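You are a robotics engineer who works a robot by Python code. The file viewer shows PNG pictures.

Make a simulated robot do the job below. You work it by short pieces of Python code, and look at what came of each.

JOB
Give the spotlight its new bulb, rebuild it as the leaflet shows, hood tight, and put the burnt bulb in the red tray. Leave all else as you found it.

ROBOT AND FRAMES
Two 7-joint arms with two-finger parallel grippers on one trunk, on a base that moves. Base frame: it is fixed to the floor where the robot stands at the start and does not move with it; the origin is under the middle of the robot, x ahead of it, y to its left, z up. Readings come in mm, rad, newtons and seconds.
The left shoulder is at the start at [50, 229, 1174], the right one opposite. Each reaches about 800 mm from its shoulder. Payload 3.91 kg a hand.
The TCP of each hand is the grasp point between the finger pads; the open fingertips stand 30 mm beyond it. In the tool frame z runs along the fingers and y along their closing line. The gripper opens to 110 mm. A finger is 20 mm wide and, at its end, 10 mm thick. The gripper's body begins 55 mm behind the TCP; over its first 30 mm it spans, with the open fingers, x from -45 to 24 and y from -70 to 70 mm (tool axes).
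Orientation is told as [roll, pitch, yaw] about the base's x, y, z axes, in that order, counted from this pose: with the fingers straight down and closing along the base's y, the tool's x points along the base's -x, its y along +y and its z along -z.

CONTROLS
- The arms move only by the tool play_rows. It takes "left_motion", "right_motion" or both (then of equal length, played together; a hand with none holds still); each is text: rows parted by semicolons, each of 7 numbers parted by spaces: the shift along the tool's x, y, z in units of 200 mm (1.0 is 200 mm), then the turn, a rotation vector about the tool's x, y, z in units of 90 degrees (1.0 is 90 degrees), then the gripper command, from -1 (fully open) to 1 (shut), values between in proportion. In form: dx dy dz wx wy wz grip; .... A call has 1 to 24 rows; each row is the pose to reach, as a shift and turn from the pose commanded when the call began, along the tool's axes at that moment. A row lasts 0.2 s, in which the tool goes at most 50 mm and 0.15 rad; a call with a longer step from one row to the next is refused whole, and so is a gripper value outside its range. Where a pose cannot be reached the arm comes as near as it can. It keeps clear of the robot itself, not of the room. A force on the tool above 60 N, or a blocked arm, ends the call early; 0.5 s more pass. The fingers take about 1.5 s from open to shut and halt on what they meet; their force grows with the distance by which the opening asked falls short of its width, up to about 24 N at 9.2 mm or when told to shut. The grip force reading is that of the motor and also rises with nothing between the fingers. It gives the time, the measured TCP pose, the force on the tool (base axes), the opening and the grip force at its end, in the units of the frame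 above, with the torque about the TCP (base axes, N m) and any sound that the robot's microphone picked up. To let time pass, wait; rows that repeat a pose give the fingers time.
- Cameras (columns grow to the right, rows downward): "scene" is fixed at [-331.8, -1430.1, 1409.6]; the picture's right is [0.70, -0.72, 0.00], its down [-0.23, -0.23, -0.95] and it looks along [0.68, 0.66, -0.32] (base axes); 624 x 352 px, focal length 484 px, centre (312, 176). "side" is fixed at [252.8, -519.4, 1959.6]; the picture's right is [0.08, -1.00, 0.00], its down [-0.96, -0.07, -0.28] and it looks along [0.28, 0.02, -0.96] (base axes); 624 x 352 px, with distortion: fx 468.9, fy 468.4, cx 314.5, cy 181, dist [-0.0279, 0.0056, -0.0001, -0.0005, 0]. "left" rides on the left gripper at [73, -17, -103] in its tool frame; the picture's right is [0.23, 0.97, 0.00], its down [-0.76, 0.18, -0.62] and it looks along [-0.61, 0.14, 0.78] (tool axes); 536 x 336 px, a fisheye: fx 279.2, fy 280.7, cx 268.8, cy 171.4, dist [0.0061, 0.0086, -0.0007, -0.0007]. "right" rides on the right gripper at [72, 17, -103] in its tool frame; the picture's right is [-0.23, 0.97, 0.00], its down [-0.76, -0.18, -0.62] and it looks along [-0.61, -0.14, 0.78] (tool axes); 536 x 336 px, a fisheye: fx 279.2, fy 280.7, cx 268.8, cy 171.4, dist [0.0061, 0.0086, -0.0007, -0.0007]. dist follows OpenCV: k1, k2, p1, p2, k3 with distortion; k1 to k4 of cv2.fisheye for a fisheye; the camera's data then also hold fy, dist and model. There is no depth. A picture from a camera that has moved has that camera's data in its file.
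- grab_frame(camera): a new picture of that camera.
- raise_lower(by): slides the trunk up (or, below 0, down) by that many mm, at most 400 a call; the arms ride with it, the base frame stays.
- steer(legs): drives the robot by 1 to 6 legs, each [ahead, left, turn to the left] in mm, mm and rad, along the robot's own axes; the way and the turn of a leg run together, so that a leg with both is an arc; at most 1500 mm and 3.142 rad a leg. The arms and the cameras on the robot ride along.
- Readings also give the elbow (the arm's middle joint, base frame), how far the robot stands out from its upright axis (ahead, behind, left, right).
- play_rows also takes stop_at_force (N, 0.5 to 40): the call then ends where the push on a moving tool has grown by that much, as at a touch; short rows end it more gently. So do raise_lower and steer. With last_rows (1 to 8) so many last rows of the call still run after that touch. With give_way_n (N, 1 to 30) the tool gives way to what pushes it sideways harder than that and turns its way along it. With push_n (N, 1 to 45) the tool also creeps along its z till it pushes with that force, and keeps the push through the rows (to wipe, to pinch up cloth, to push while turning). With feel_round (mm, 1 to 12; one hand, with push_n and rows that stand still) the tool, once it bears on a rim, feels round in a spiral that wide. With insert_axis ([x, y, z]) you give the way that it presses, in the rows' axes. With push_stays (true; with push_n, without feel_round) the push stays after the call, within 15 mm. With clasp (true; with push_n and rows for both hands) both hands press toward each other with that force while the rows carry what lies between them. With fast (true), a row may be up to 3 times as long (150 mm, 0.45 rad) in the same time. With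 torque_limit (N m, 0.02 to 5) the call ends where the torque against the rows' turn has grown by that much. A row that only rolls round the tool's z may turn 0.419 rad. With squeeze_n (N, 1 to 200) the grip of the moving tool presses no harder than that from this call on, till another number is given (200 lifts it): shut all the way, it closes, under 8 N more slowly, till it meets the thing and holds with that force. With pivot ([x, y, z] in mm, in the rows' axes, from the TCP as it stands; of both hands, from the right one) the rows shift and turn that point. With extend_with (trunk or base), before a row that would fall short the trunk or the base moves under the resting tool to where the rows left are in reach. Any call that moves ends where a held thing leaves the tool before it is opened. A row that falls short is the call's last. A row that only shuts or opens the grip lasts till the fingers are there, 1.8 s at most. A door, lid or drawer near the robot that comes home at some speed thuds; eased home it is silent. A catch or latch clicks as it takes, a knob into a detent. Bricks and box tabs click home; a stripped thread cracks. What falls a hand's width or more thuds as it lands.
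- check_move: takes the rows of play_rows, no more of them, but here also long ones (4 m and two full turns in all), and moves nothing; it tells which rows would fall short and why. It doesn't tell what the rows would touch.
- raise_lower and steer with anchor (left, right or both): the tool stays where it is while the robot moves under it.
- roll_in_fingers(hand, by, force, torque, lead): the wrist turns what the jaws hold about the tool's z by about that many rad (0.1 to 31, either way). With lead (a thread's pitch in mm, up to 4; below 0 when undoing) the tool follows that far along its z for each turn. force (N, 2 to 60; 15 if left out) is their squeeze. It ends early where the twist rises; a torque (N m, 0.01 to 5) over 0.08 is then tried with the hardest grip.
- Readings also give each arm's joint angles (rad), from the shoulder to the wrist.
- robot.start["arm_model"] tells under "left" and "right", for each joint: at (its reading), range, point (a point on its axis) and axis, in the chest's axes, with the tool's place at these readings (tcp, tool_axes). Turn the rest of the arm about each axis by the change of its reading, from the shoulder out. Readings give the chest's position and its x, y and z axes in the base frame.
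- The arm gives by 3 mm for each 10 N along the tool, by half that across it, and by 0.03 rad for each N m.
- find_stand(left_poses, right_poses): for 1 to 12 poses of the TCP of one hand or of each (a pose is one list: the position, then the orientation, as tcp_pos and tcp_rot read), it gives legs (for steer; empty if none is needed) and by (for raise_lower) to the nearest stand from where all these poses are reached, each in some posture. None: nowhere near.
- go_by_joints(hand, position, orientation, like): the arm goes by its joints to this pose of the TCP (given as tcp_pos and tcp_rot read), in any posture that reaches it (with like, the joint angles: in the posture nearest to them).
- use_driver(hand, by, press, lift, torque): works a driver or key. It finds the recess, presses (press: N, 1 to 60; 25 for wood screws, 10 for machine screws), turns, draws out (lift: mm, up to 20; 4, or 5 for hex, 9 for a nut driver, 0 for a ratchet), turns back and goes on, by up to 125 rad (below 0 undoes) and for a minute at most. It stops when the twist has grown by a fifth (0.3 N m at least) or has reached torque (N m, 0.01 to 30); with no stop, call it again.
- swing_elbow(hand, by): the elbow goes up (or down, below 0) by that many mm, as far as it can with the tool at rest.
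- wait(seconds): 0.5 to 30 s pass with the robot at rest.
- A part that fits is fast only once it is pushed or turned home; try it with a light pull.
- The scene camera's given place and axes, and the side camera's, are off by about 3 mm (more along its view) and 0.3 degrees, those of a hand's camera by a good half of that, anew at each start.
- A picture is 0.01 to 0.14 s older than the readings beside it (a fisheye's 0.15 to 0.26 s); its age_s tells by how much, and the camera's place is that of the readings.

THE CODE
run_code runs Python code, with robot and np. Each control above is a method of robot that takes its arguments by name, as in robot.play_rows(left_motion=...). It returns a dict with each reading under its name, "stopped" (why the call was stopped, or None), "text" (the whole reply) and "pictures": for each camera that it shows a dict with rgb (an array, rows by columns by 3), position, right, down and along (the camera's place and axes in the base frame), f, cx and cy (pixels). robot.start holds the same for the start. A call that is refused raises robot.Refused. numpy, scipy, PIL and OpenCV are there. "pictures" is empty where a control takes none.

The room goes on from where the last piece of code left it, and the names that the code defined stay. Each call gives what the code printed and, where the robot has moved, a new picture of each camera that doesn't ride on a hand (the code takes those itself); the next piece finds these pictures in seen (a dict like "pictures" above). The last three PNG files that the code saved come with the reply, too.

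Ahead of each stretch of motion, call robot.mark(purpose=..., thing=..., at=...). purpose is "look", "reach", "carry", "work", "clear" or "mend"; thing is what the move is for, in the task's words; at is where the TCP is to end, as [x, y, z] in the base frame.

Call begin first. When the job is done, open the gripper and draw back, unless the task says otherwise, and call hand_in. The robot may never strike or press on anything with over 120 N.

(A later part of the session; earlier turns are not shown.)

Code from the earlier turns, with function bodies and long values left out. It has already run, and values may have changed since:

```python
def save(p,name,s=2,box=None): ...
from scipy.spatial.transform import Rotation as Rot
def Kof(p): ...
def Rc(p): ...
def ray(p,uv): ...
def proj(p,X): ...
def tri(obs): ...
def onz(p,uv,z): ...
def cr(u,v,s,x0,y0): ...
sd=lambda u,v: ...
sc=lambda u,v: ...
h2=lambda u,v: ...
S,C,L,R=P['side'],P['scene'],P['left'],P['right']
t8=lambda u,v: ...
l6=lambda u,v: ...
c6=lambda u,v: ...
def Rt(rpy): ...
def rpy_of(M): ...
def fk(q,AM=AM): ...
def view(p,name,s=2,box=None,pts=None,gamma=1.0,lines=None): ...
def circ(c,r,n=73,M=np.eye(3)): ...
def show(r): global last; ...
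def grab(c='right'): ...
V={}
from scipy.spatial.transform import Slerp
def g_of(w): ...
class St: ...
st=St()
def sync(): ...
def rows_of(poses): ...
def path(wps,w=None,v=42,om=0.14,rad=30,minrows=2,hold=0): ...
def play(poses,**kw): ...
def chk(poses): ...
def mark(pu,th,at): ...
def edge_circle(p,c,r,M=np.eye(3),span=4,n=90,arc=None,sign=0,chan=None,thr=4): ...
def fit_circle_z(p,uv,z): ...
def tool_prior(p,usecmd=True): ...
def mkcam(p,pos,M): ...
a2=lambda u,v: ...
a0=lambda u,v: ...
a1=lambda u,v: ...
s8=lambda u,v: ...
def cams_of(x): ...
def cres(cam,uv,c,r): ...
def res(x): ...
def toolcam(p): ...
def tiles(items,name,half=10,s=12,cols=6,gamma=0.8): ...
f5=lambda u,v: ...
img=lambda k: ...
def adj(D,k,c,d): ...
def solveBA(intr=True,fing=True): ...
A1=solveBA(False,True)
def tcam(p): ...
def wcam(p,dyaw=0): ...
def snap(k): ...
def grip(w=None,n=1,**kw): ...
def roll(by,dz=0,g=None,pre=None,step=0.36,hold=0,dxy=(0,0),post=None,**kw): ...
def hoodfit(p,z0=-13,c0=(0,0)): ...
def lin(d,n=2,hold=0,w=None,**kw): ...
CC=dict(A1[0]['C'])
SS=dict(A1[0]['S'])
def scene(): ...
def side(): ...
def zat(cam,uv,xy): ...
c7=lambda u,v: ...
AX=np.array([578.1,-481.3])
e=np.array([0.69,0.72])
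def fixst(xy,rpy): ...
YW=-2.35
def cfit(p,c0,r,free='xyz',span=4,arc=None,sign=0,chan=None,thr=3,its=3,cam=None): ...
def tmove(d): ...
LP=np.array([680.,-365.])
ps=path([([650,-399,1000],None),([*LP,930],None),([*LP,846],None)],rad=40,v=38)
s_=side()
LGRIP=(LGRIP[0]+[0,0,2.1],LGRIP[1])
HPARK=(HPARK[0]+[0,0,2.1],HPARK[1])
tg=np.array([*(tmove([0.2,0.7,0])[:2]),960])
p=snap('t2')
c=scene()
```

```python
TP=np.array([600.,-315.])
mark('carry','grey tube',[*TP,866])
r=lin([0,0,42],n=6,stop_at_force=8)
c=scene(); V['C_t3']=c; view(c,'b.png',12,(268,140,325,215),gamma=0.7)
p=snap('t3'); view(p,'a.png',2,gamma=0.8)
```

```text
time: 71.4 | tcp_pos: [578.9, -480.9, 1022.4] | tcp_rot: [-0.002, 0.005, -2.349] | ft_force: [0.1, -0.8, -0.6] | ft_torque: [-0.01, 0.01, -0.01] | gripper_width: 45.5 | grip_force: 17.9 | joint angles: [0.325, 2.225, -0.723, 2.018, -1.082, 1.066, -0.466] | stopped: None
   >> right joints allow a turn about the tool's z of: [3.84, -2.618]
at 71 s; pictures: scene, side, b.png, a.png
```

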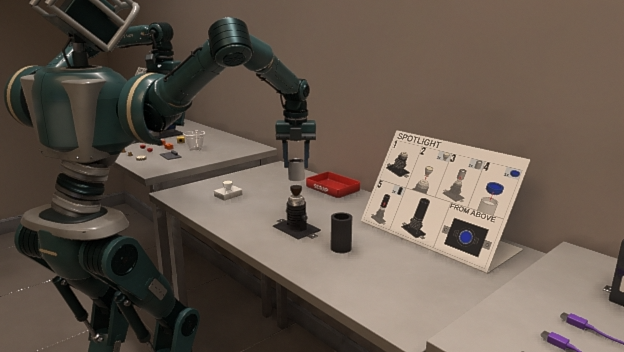

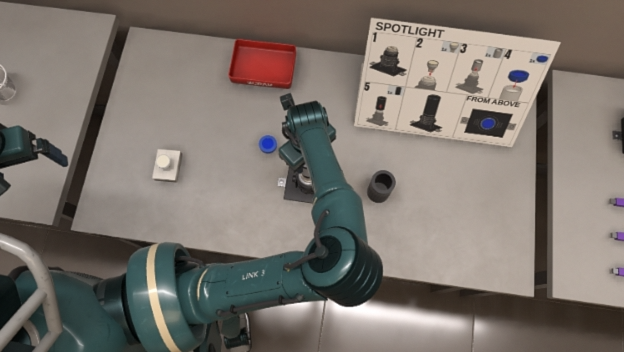

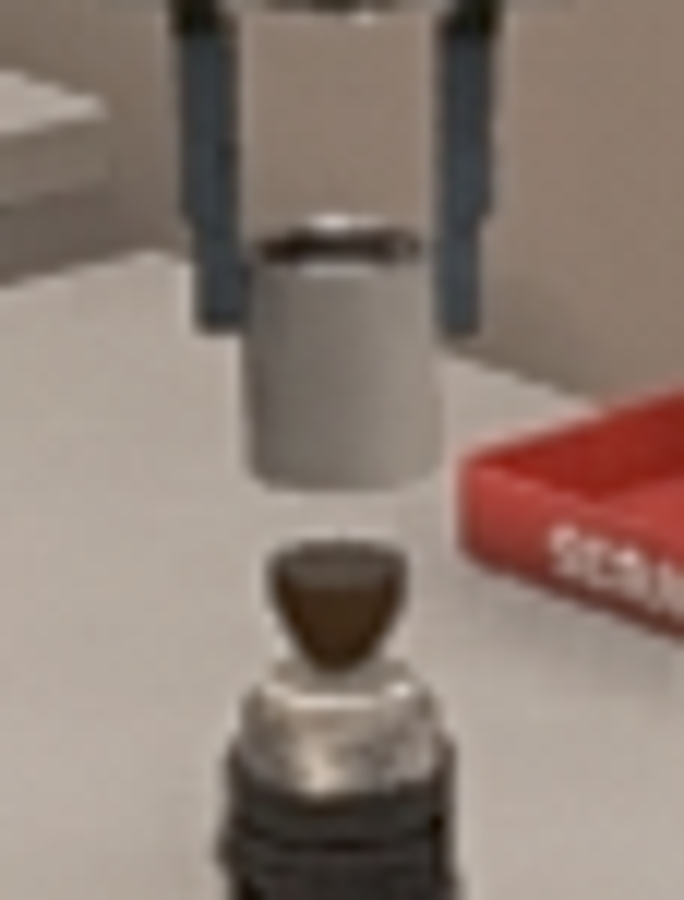

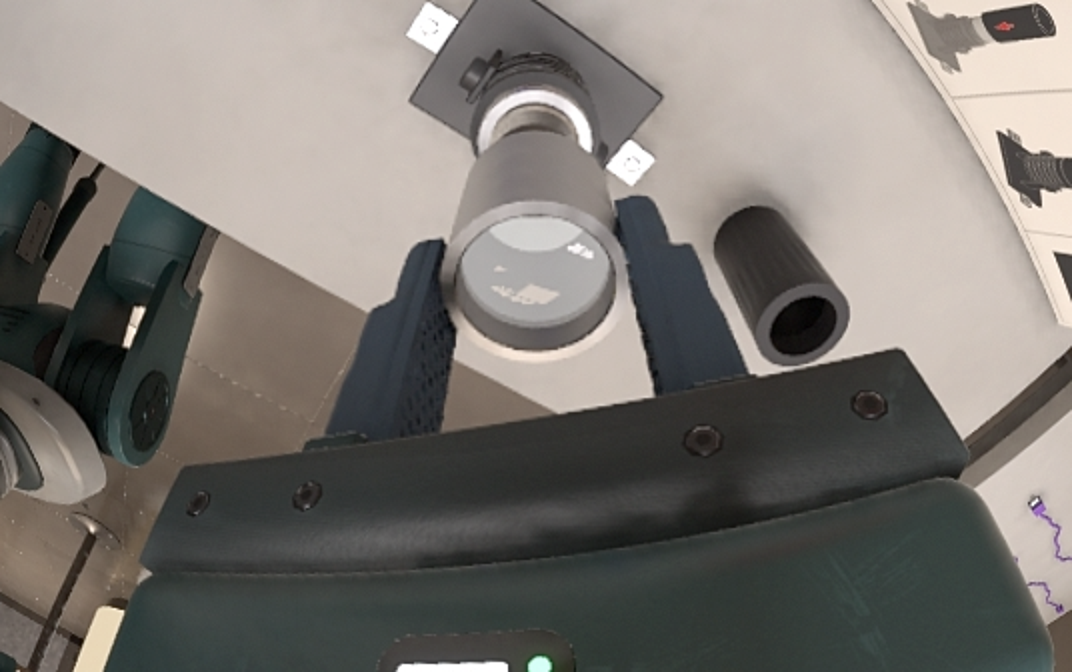

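```python
c12=lambda u,v:cr(u,v,12,268,140)
print('tube top',zat(CC,c12(340,248),AX),'bottom',zat(CC,c12(340,493),AX-22.5*e),'bulb top',zat(CC,c12(337,562),AX),'socket top',zat(CC,c12(337,668),AX))
TP=np.array([590.,-310.])
ps=path([([586,-375,1008],None),([*TP,945],None),([*TP,877],None)],rad=45,v=38)
chk(ps)
mark('carry','grey tube',[*TP,866])
play(ps)
r=lin([0,0,-20],n=10,stop_at_force=2.5)
p=snap('t4'); print(cfit(p,[2.8,0.7,6.5],19,sign=1,span=3)); view(p,'a.png',2,gamma=0.7)
s_=side(); view(s_,'c.png',12,(270,145,350,210),gamma=0.7)
```

```text
tube top [ 579.5 -482.6 1010.3] bottom [ 563.5 -498.4  956.8] bulb top [ 578.4 -481.6  931.3] socket top [ 578.2 -481.4  904. ]
9 rows: every row is in reach
time: 73.7 | tcp_pos: [590.9, -309.8, 876.5] | tcp_rot: [-0.002, 0.005, -2.349] | ft_force: [0.0, 0.2, -0.4] | ft_torque: [-0.02, -0.03, 0.02] | gripper_width: 45.5 | grip_force: 18.3 | joint angles: [-0.771, 2.22, 0.096, 2.114, -1.506, 0.686, 0.37] | stopped: None
   >> right joints allow a turn about the tool's z of: [2.793, -3.316]
time: 75.9 | tcp_pos: [589.8, -309.3, 864.1] | tcp_rot: [-0.002, 0.005, -2.348] | ft_force: [0.0, -0.7, 0.2] | ft_torque: [0.0, 0.0, 0.01] | gripper_width: 45.5 | grip_force: 17.9 | joint angles: [-0.827, 2.231, 0.112, 2.094, -1.534, 0.658, 0.391] | stopped: stopped in row 9 (right hand): the force on the tool changed by as much as was asked; the commanded pose now lies on the row's line, as far along as the tool got
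   >> right joints allow a turn about the tool's z of: [2.793, -3.316]
   >> stopped in row 9 (right hand): the force on the tool changed by as much as was asked; the commanded pose now lies on the row's line, as far along as the tool got
(array([ 2.77,  0.66,  6.42, 19.  ]), 0.16, 90)
at 76 s; pictures: scene, side, a.png, c.png
```

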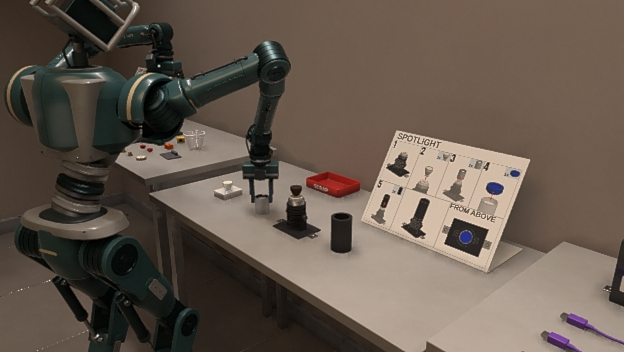

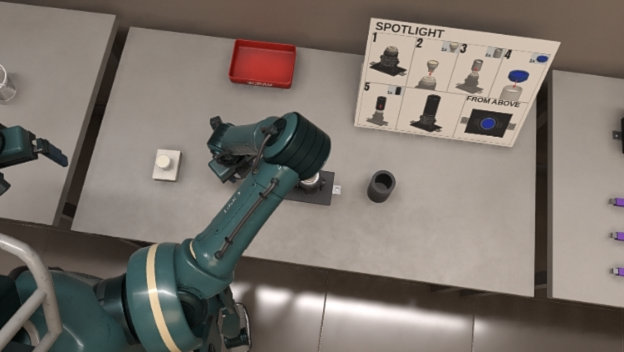

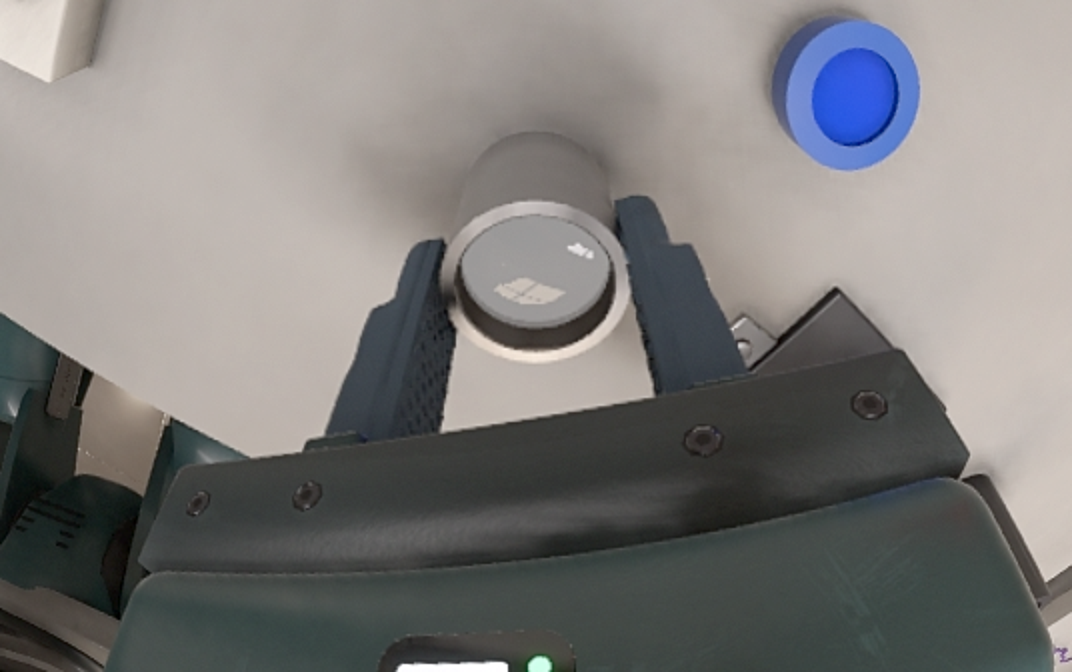

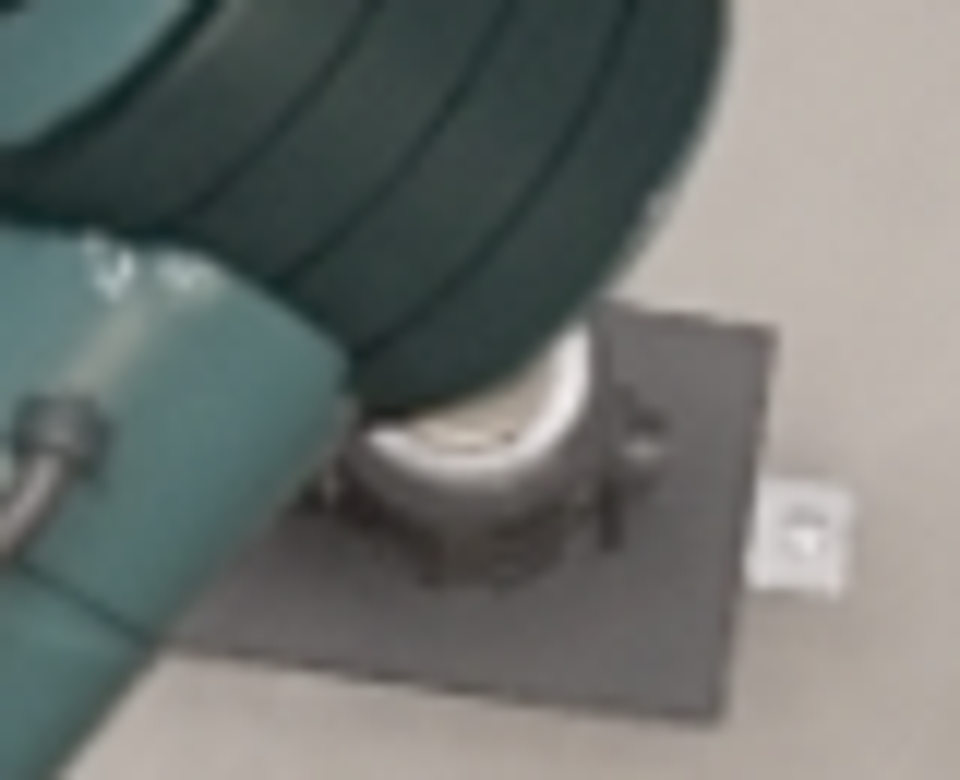

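```python
fixst(TP,[0,0,YW]); st.p[2]=tool_prior(p,False)[0][2]; print(st.p); TPARK=(st.p.copy(),st.R.copy())
mark('clear','grey tube',[*TP,920])
grip(60)
mark('reach','burnt bulb',[578.8,-465,978])
play(path([([*TP,935],None),([587,-365,985],None),([578.8,-465,978],None)],rad=35,v=36,hold=1))
p=snap('b0'); view(p,'a.png',2,gamma=0.7); view(tcam(p),'b.png',8,(215,30,345,170),gamma=0.7)
print(tool_prior(p,False)[0])
```

```text
[ 590.         -310.          863.70496328]
time: 76.4 | tcp_pos: [589.8, -309.3, 864.1] | tcp_rot: [-0.002, 0.005, -2.348] | ft_force: [0.2, -0.1, 0.3] | ft_torque: [0.03, -0.03, 0.02] | gripper_width: 59.1 | grip_force: 0.0 | joint angles: [-0.827, 2.231, 0.112, 2.094, -1.534, 0.658, 0.391] | stopped: None
   >> right joints allow a turn about the tool's z of: [2.793, -3.316]
time: 78.8 | tcp_pos: [580.0, -466.4, 978.8] | tcp_rot: [0.001, -0.001, -2.349] | ft_force: [-0.2, 0.0, 0.9] | ft_torque: [-0.02, 0.01, 0.02] | gripper_width: 59.1 | grip_force: 0.0 | joint angles: [0.223, 2.15, -0.709, 2.053, -1.19, 0.969, -0.356] | stopped: None
   >> right joints allow a turn about the tool's z of: [3.84, -2.618]
[ 580.15086009 -466.28654637  979.20361669]
at 79 s; pictures: scene, side, a.png, b.png
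```

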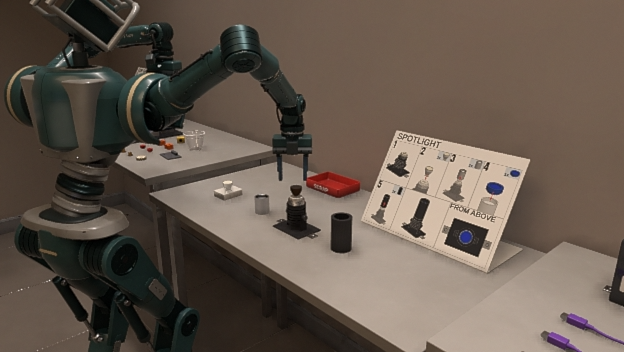

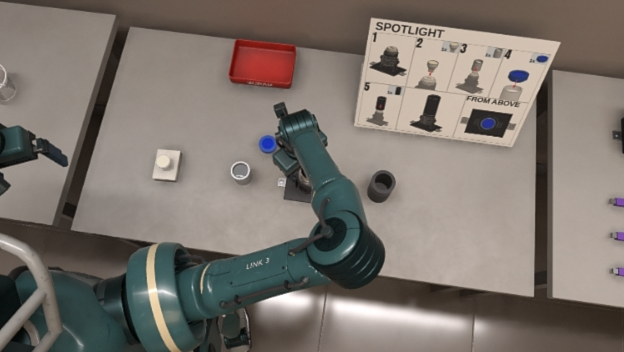

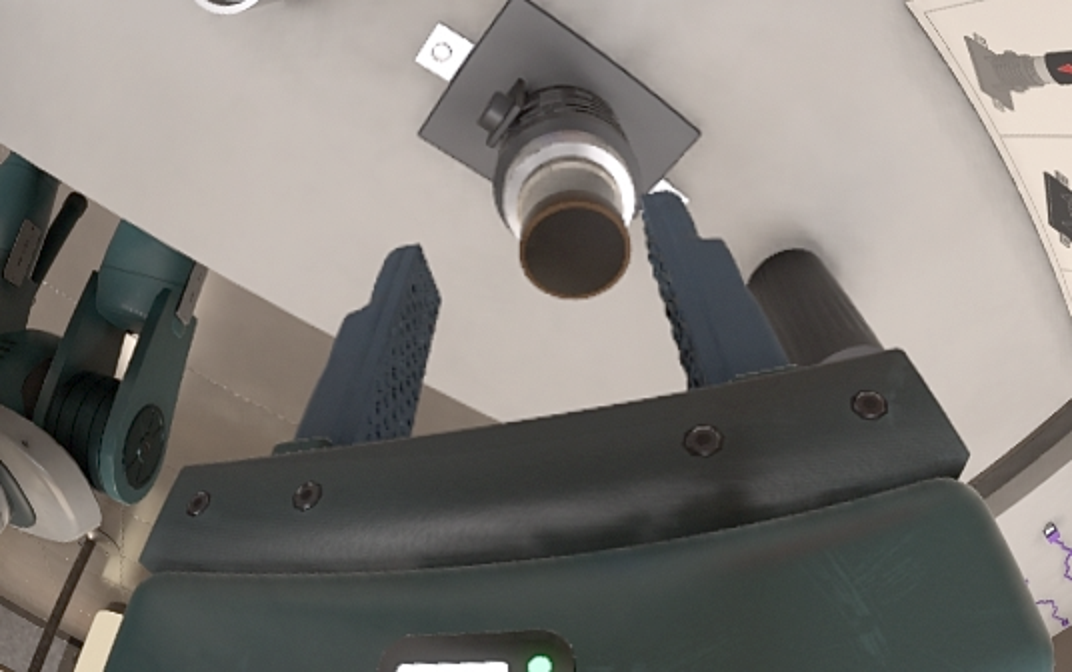

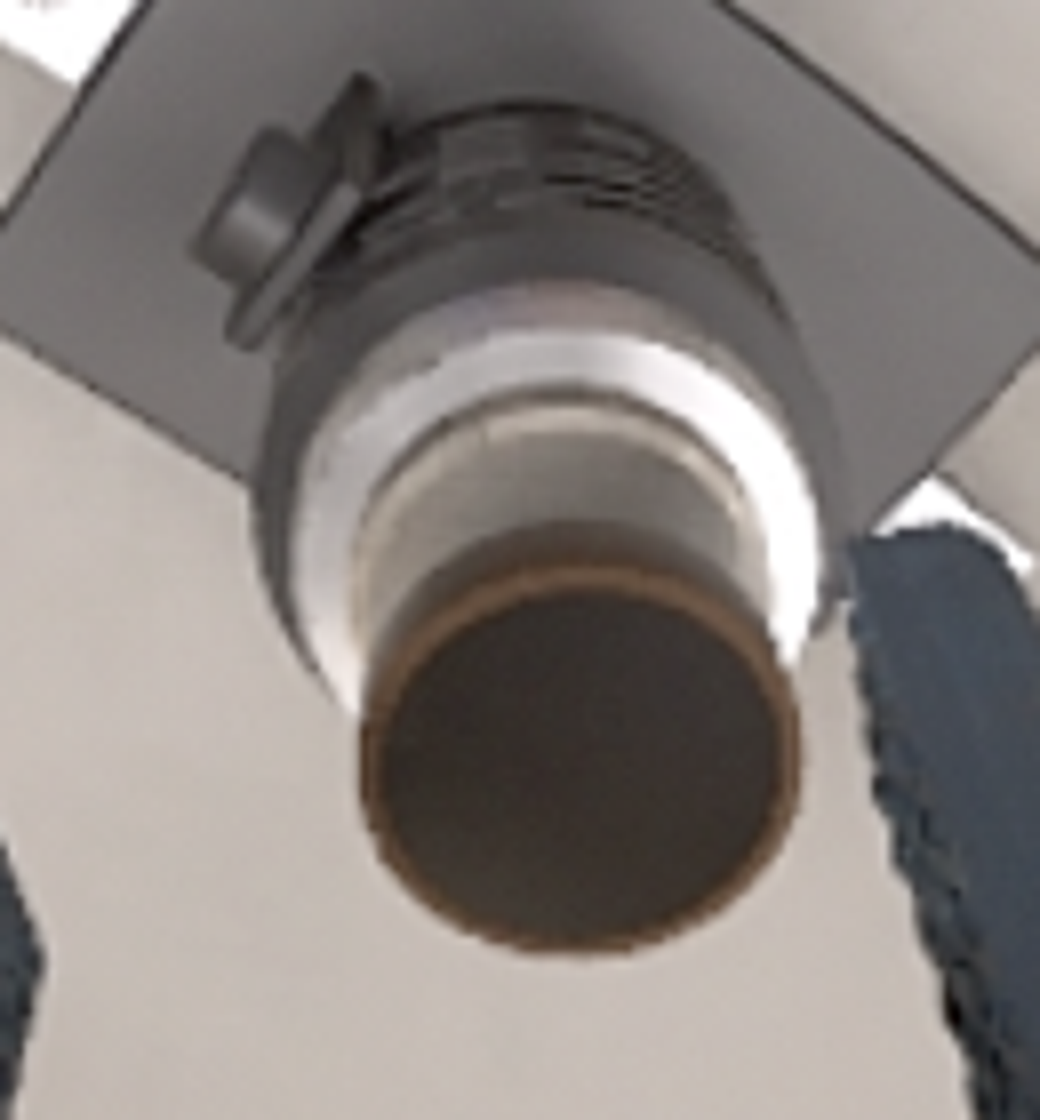

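```python
t=tcam(p); b8=lambda u,v:cr(u,v,8,215,30)
for z in (42,45,48):
    c=onz(t,b8(580,762),z); print(cfit(p,c,17,free='xyr',arc=lambda n:n[1]>-0.2,sign=1))
for z in (80,83,86):
    c=onz(t,b8(558,570),z); print('neck',cfit(p,c,24,free='xyr',arc=lambda n:n[1]<0.1,sign=-1))
print(st.R.T@(np.array([*AX,934])-st.p))
```

```text
(array([-10.3 ,   9.67,  42.  ,  16.64]), 0.12, 52)
(array([-12.  ,   9.52,  45.  ,  16.99]), 0.12, 52)
(array([-13.7 ,   9.36,  48.  ,  17.33]), 0.13, 52)
neck (array([-12.27,   9.42,  80.  ,  23.72]), 0.2, 44)
neck (array([-13.65,   9.29,  83.  ,  24.11]), 0.21, 44)
neck (array([-15.04,   9.16,  86.  ,  24.5 ]), 0.21, 44)
[-12.0889148  10.9561918  44.       ]
at 79 s; pictures: none, as the robot has not moved
```

```python
tg=tmove([-12.2,9.9,30])
mark('reach','burnt bulb',tg)
play(path([([*tg[:2],968],None),(tg,None)],w=48,v=14,rad=8))
grip(squeeze_n=20)
p=snap('b1'); BGRIP=(st.p.copy(),st.R.copy())
bfit=lambda p,c=(0,0,15):cfit(p,c,17,arc=lambda n:n[1]>0.25,sign=1)
print(bfit(p),cfit(p,[0,0,15],15.6,sign=1,span=2,chan=[1,0,-.5]),tool_prior(p,False)[0],st.p)
view(p,'c.png',8,(205,30,335,170),gamma=0.7)
mark('work','burnt bulb',st.p+[0,0,24])
r=lin([0,0,24],n=12,stop_at_force=14)
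p=snap('b2'); print(bfit(p))
view(p,'a.png',8,(205,30,335,170),gamma=0.7); c=scene(); view(c,'b.png',12,(268,150,325,215),gamma=0.7)
```

```text
time: 80.1 | tcp_pos: [577.7, -480.9, 948.3] | tcp_rot: [0.001, -0.001, -2.35] | ft_force: [0.0, -0.2, 1.0] | ft_torque: [0.0, -0.01, 0.0] | gripper_width: 48.6 | grip_force: 0.1 | joint angles: [0.201, 2.103, -0.78, 2.023, -1.244, 0.899, -0.372] | stopped: None
   >> right joints allow a turn about the tool's z of: [4.014, -2.618]
time: 81.1 | tcp_pos: [578.8, -480.0, 947.4] | tcp_rot: [0.001, -0.001, -2.35] | ft_force: [0.4, 0.9, -0.9] | ft_torque: [0.0, 0.06, 0.02] | gripper_width: 33.8 | grip_force: 18.9 | joint angles: [0.197, 2.101, -0.777, 2.021, -1.246, 0.901, -0.368] | stopped: None
   >> right joints allow a turn about the tool's z of: [4.014, -2.618]
   >> heard: pop
(array([ 0.44,  0.27, 14.25, 17.  ]), 0.12, 41) (array([-1.25, -0.22, 16.43, 15.6 ]), 0.13, 51) [ 578.90759277 -480.12872614  947.44656945] [ 577.27048666 -480.63683436  948.        ]
time: 83.9 | tcp_pos: [577.4, -481.0, 971.6] | tcp_rot: [0.001, -0.001, -2.35] | ft_force: [-0.5, 0.7, 0.1] | ft_torque: [-0.03, 0.0, -0.01] | gripper_width: 33.8 | grip_force: 19.2 | joint angles: [0.241, 2.149, -0.764, 2.03, -1.19, 0.948, -0.4] | stopped: None
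   >> right joints allow a turn about the tool's z of: [4.014, -2.618]
(array([ 0.68,  0.33, 13.95, 17.  ]), 0.16, 41)
at 84 s; pictures: scene, side, c.png, a.png, b.png
```

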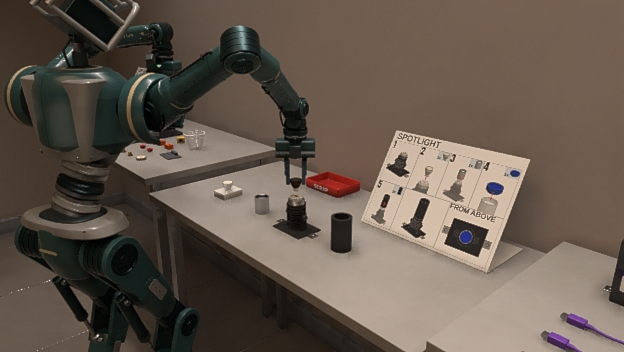

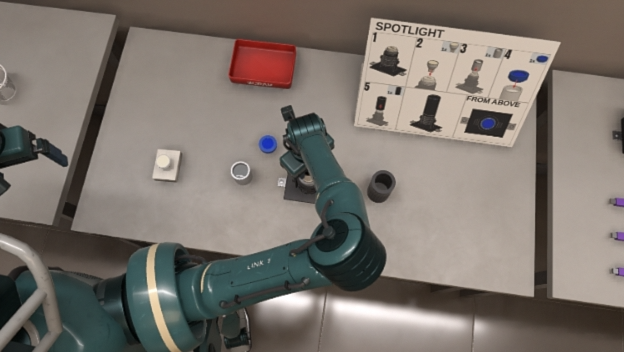

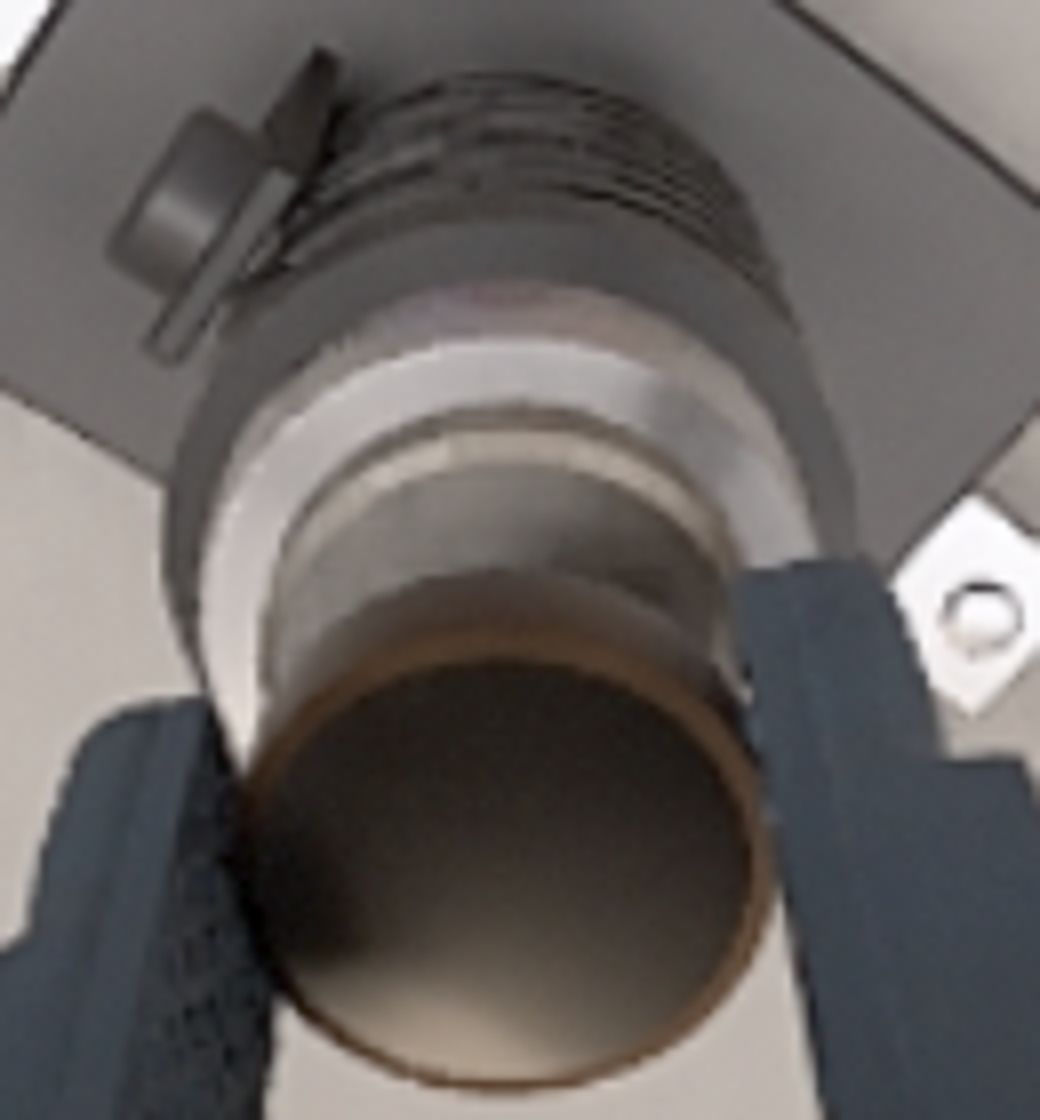

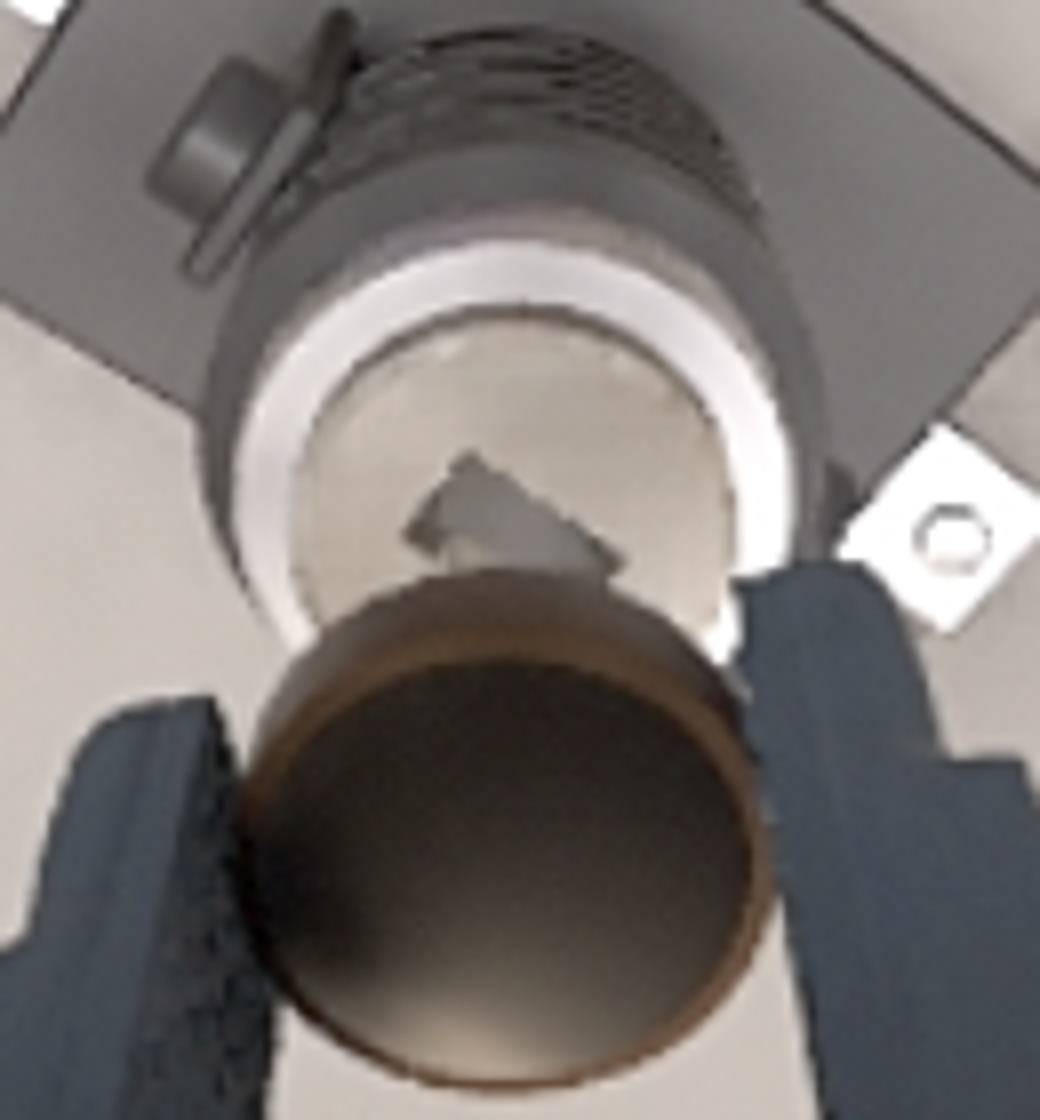

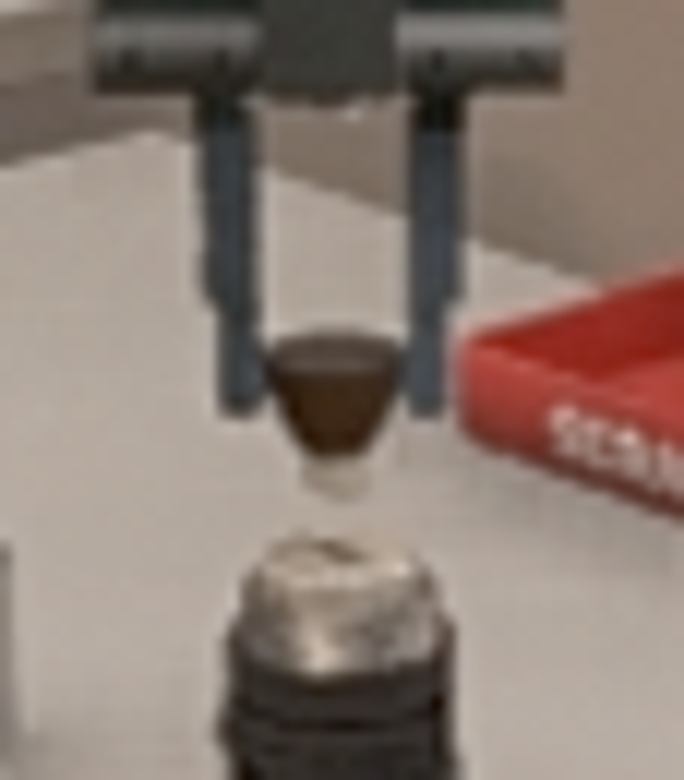

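```python
t=tcam(V['b2']); b8=lambda u,v:cr(u,v,8,205,30)
nk=cfit(V['b2'],[0,0,74],24,free='xyz',arc=lambda n:n[1]<0.3,sign=-1); print('neck',nk)
cs=[onz(t,b8(*q),66) for q in [(402,535),(467,449),(628,560)]]; print(cs)
wv=[st.R@(cs[2]-cs[1]),st.R@(cs[1]-cs[0])]; print([(np.linalg.norm(v).round(1),np.arctan2(v[1],v[0]).round(3)) for v in wv], 'centre',(cs[0]+cs[2])/2)
v=A1[4]['scrL']-A1[4]['scrR']; print('plate',np.arctan2(v[1],v[0]))
for a,b in [((603,468),(1103,281)),((645,165),(1282,213)),((170,112),(1023,131))]: print(tri([(SS,t8(*a)),(CC,sc(*b))]))
Rtray=Rot.from_rotvec([0,-0.7,0]).as_matrix()@Rt([0,0,-np.pi+0.02])
ps=path([([630,-455,985],Slerp([0,1],Rot.from_matrix([st.R,Rtray]))(0.15).as_matrix()),([860,-335,935],Rtray),([897,-327,858],Rtray)],rad=50,v=42)
chk(ps)
```

```text
neck (array([-1.48,  0.46, 75.85, 24.  ]), 0.1, 51)
[array([ 2.7, -7.8, 66. ]), array([ 8.8, -0.9, 66. ]), array([-3.6,  9.6, 66. ])]
[(np.float64(16.2), np.float64(-1.647)), (np.float64(9.2), np.float64(-0.055))] centre [-0.45  0.9  66.  ]
plate 1.4996243464790682
(array([ 848.1, -410.4,  831.1]), [array([-0.5,  0.5]), array([ 0.5, -0.2])])
(array([ 963. , -415.5,  834. ]), [array([-0.3,  0.3]), array([ 0.3, -0.1])])
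(array([ 973. , -250.2,  832.5]), [array([-0.4,  0.5]), array([ 0.4, -0.1])])
12 rows: every row is in reach
at 84 s; pictures: scene, side
```

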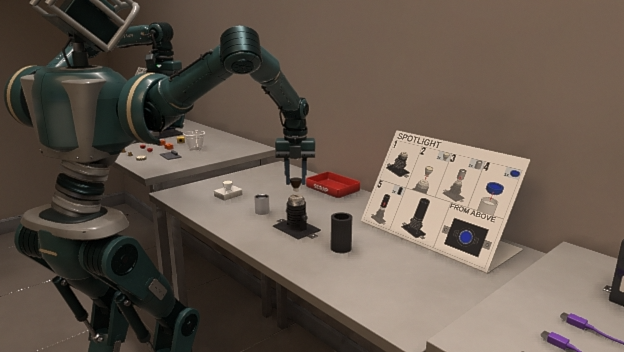

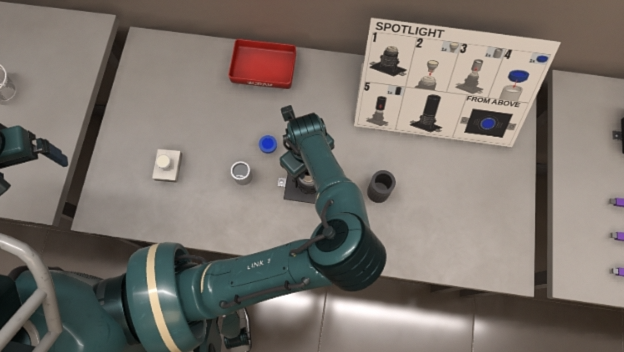

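```python
ps=path([([630,-455,985],Slerp([0,1],Rot.from_matrix([st.R,Rtray]))(0.15).as_matrix()),([860,-337,935],Rtray),([893,-329,856],Rtray)],rad=50,v=42)
mark('carry','burnt bulb',[893,-329,846])
play(ps)
r=lin([0,0,-14],n=6,stop_at_force=2)
p=snap('b3'); print(bfit(p)); view(p,'a.png',2,gamma=0.7); c=scene(); view(c,'b.png',8,(260,130,380,215),gamma=0.7)
```

```text
time: 87.7 | tcp_pos: [891.4, -329.6, 856.5] | tcp_rot: [0.017, 0.7, -3.114] | ft_force: [-0.2, 0.1, -0.4] | ft_torque: [-0.01, 0.02, -0.02] | gripper_width: 33.8 | grip_force: 18.8 | joint angles: [0.815, 0.89, -0.876, 1.196, -2.435, 0.878, 0.67] | stopped: None
   >> right joints allow a turn about the tool's z of: [2.793, -4.014]
time: 89.2 | tcp_pos: [891.9, -329.9, 847.8] | tcp_rot: [0.02, 0.7, -3.111] | ft_force: [-0.2, -0.3, 1.4] | ft_torque: [-0.01, -0.04, 0.01] | gripper_width: 33.8 | grip_force: 19.0 | joint angles: [0.808, 0.878, -0.88, 1.175, -2.44, 0.859, 0.667] | stopped: stopped in row 5 (right hand): the force on the tool changed by as much as was asked; the commanded pose now lies on the row's line, as far along as the tool got
   >> right joints allow a turn about the tool's z of: [2.793, -4.014]
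   >> stopped in row 5 (right hand): the force on the tool changed by as much as was asked; the commanded pose now lies on the row's line, as far along as the tool got
(array([ 1.18,  0.43, 13.13, 17.  ]), 0.21, 38)
at 89 s; pictures: scene, side, a.png, b.png
```

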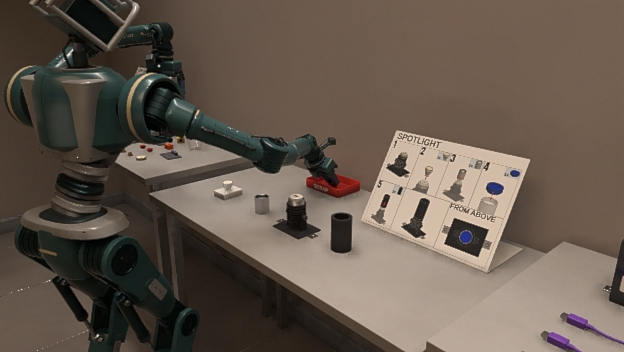

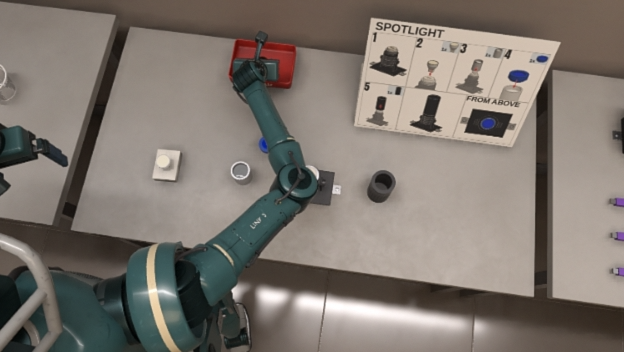

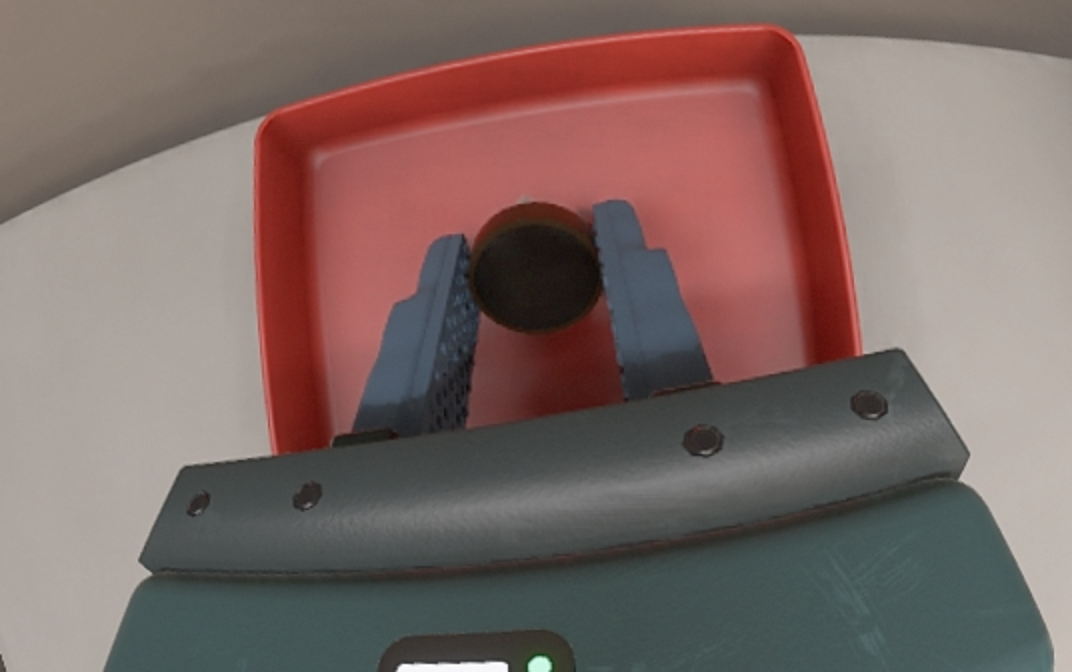

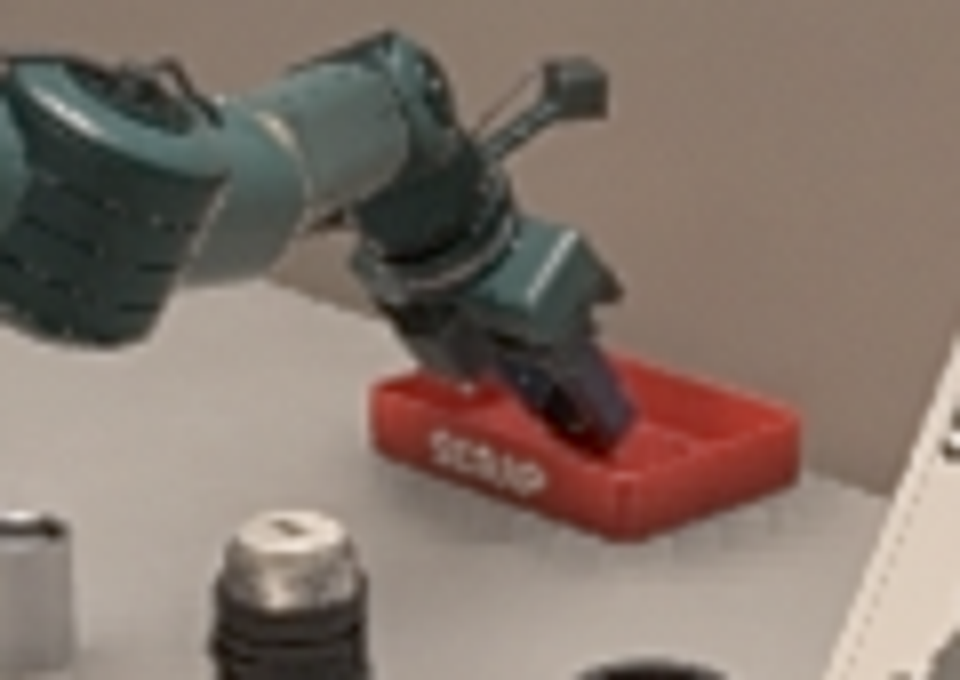

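```python
st.p=np.array([893,-329,847.8]); st.R=Rtray
mark('clear','burnt bulb',[860,-320,930])
grip(56)
print(last['right_elbow'])
p=snap('b4'); view(p,'c.png',2,gamma=0.7)
L2=robot.grab_frame(camera='left')['pictures']['left']
NB=np.array([604,-113.5,835])
its=[(L2,proj(L2,NB),'L2'),(L,proj(L,NB),'L')]+[(V[k],proj(wcam(V[k]),NB),k) for k in ('a0','a2','h1','h14')]+[(S,proj(SS,NB),'S'),(C,proj(CC,NB),'C')]
tiles(its,'a.png',half=28,s=7,cols=4,gamma=1.6)
```

```text
time: 89.8 | tcp_pos: [892.3, -327.3, 848.4] | tcp_rot: [0.02, 0.7, -3.111] | ft_force: [-0.3, -1.0, -0.4] | ft_torque: [0.05, 0.02, -0.01] | gripper_width: 55.5 | grip_force: 0.1 | joint angles: [0.812, 0.874, -0.88, 1.169, -2.442, 0.86, 0.665] | stopped: None
   >> right joints allow a turn about the tool's z of: [2.793, -4.014]
[504.2, -458.0, 1039.0]
at 90 s; pictures: scene, side, c.png, a.png
```

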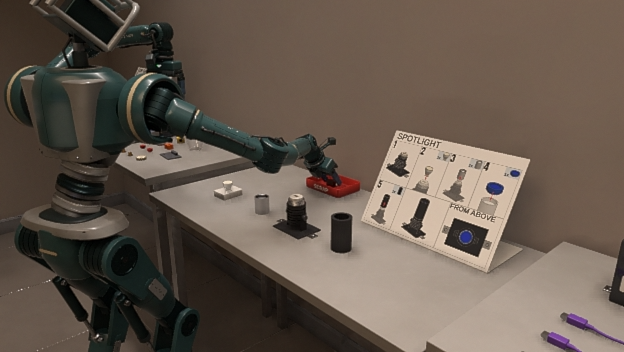

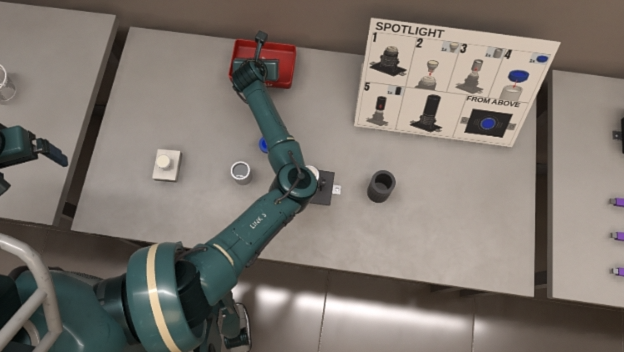

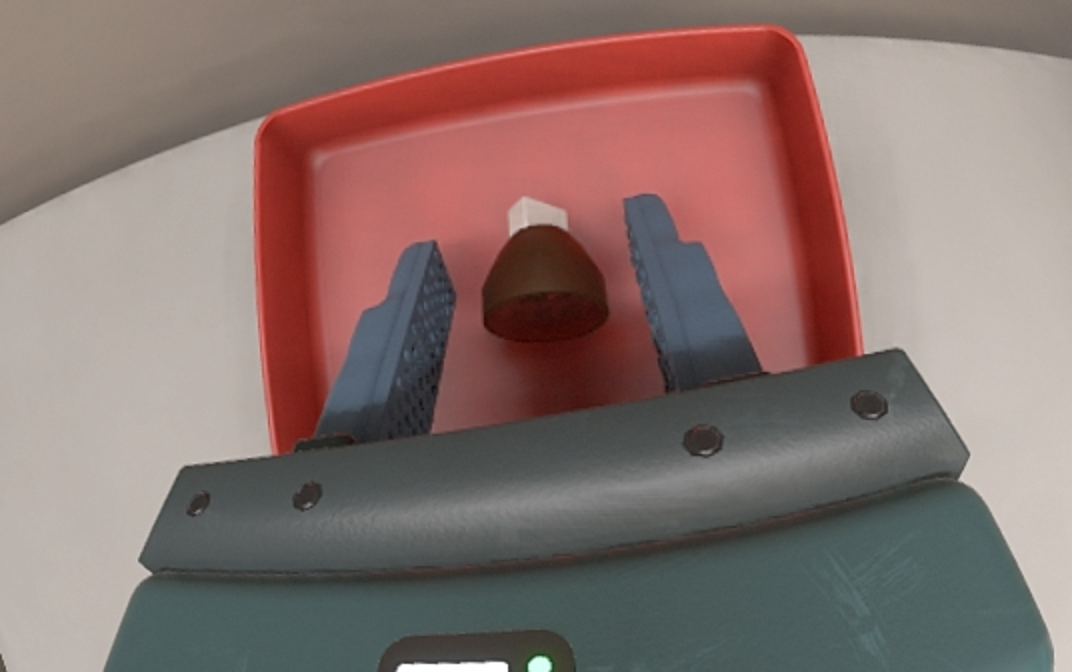

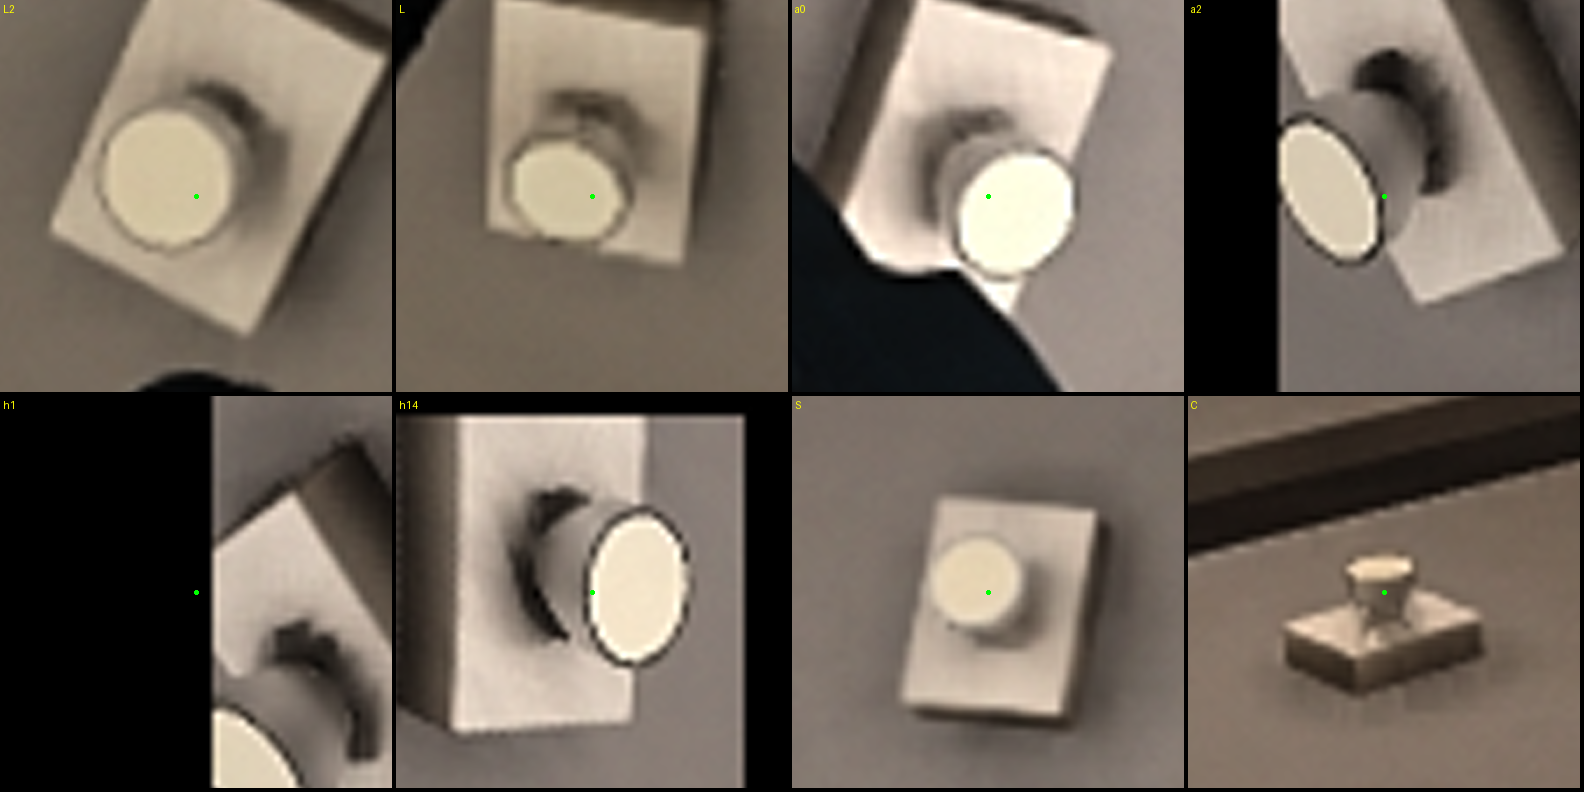

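```python
Rw=Rt([0,0,YW]); sl=Slerp([0,1],Rot.from_matrix([Rtray,Rw]))
ps=path([([868,-327,915],None),([760,-255,945],sl(0.75).as_matrix()),([680,-185,915],Rw)],rad=35,v=42,hold=0)
chk(ps)
mark('reach','new bulb',[680,-185,915])
play(ps); print(last['right_elbow'])
p=snap('n0'); view(p,'a.png',2,gamma=0.9); w=wcam(p); u=proj(w,NB); view(p,'b.png',8,(max(0,u[0]-65),max(0,u[1]-65),u[0]+65,u[1]+65),gamma=1.5)
```

```text
12 rows: every row is in reach
time: 92.7 | tcp_pos: [679.3, -183.6, 917.3] | tcp_rot: [-0.004, -0.001, -2.347] | ft_force: [0.0, 0.6, 0.3] | ft_torque: [-0.03, -0.03, 0.01] | gripper_width: 55.5 | grip_force: 0.1 | joint angles: [0.995, 0.841, -0.998, 1.721, -1.922, 1.74, 0.298] | stopped: None
   >> right joints allow a turn about the tool's z of: [2.793, -3.316]
[527.9, -439.6, 1063.1]
at 93 s; pictures: scene, side, a.png, b.png
```

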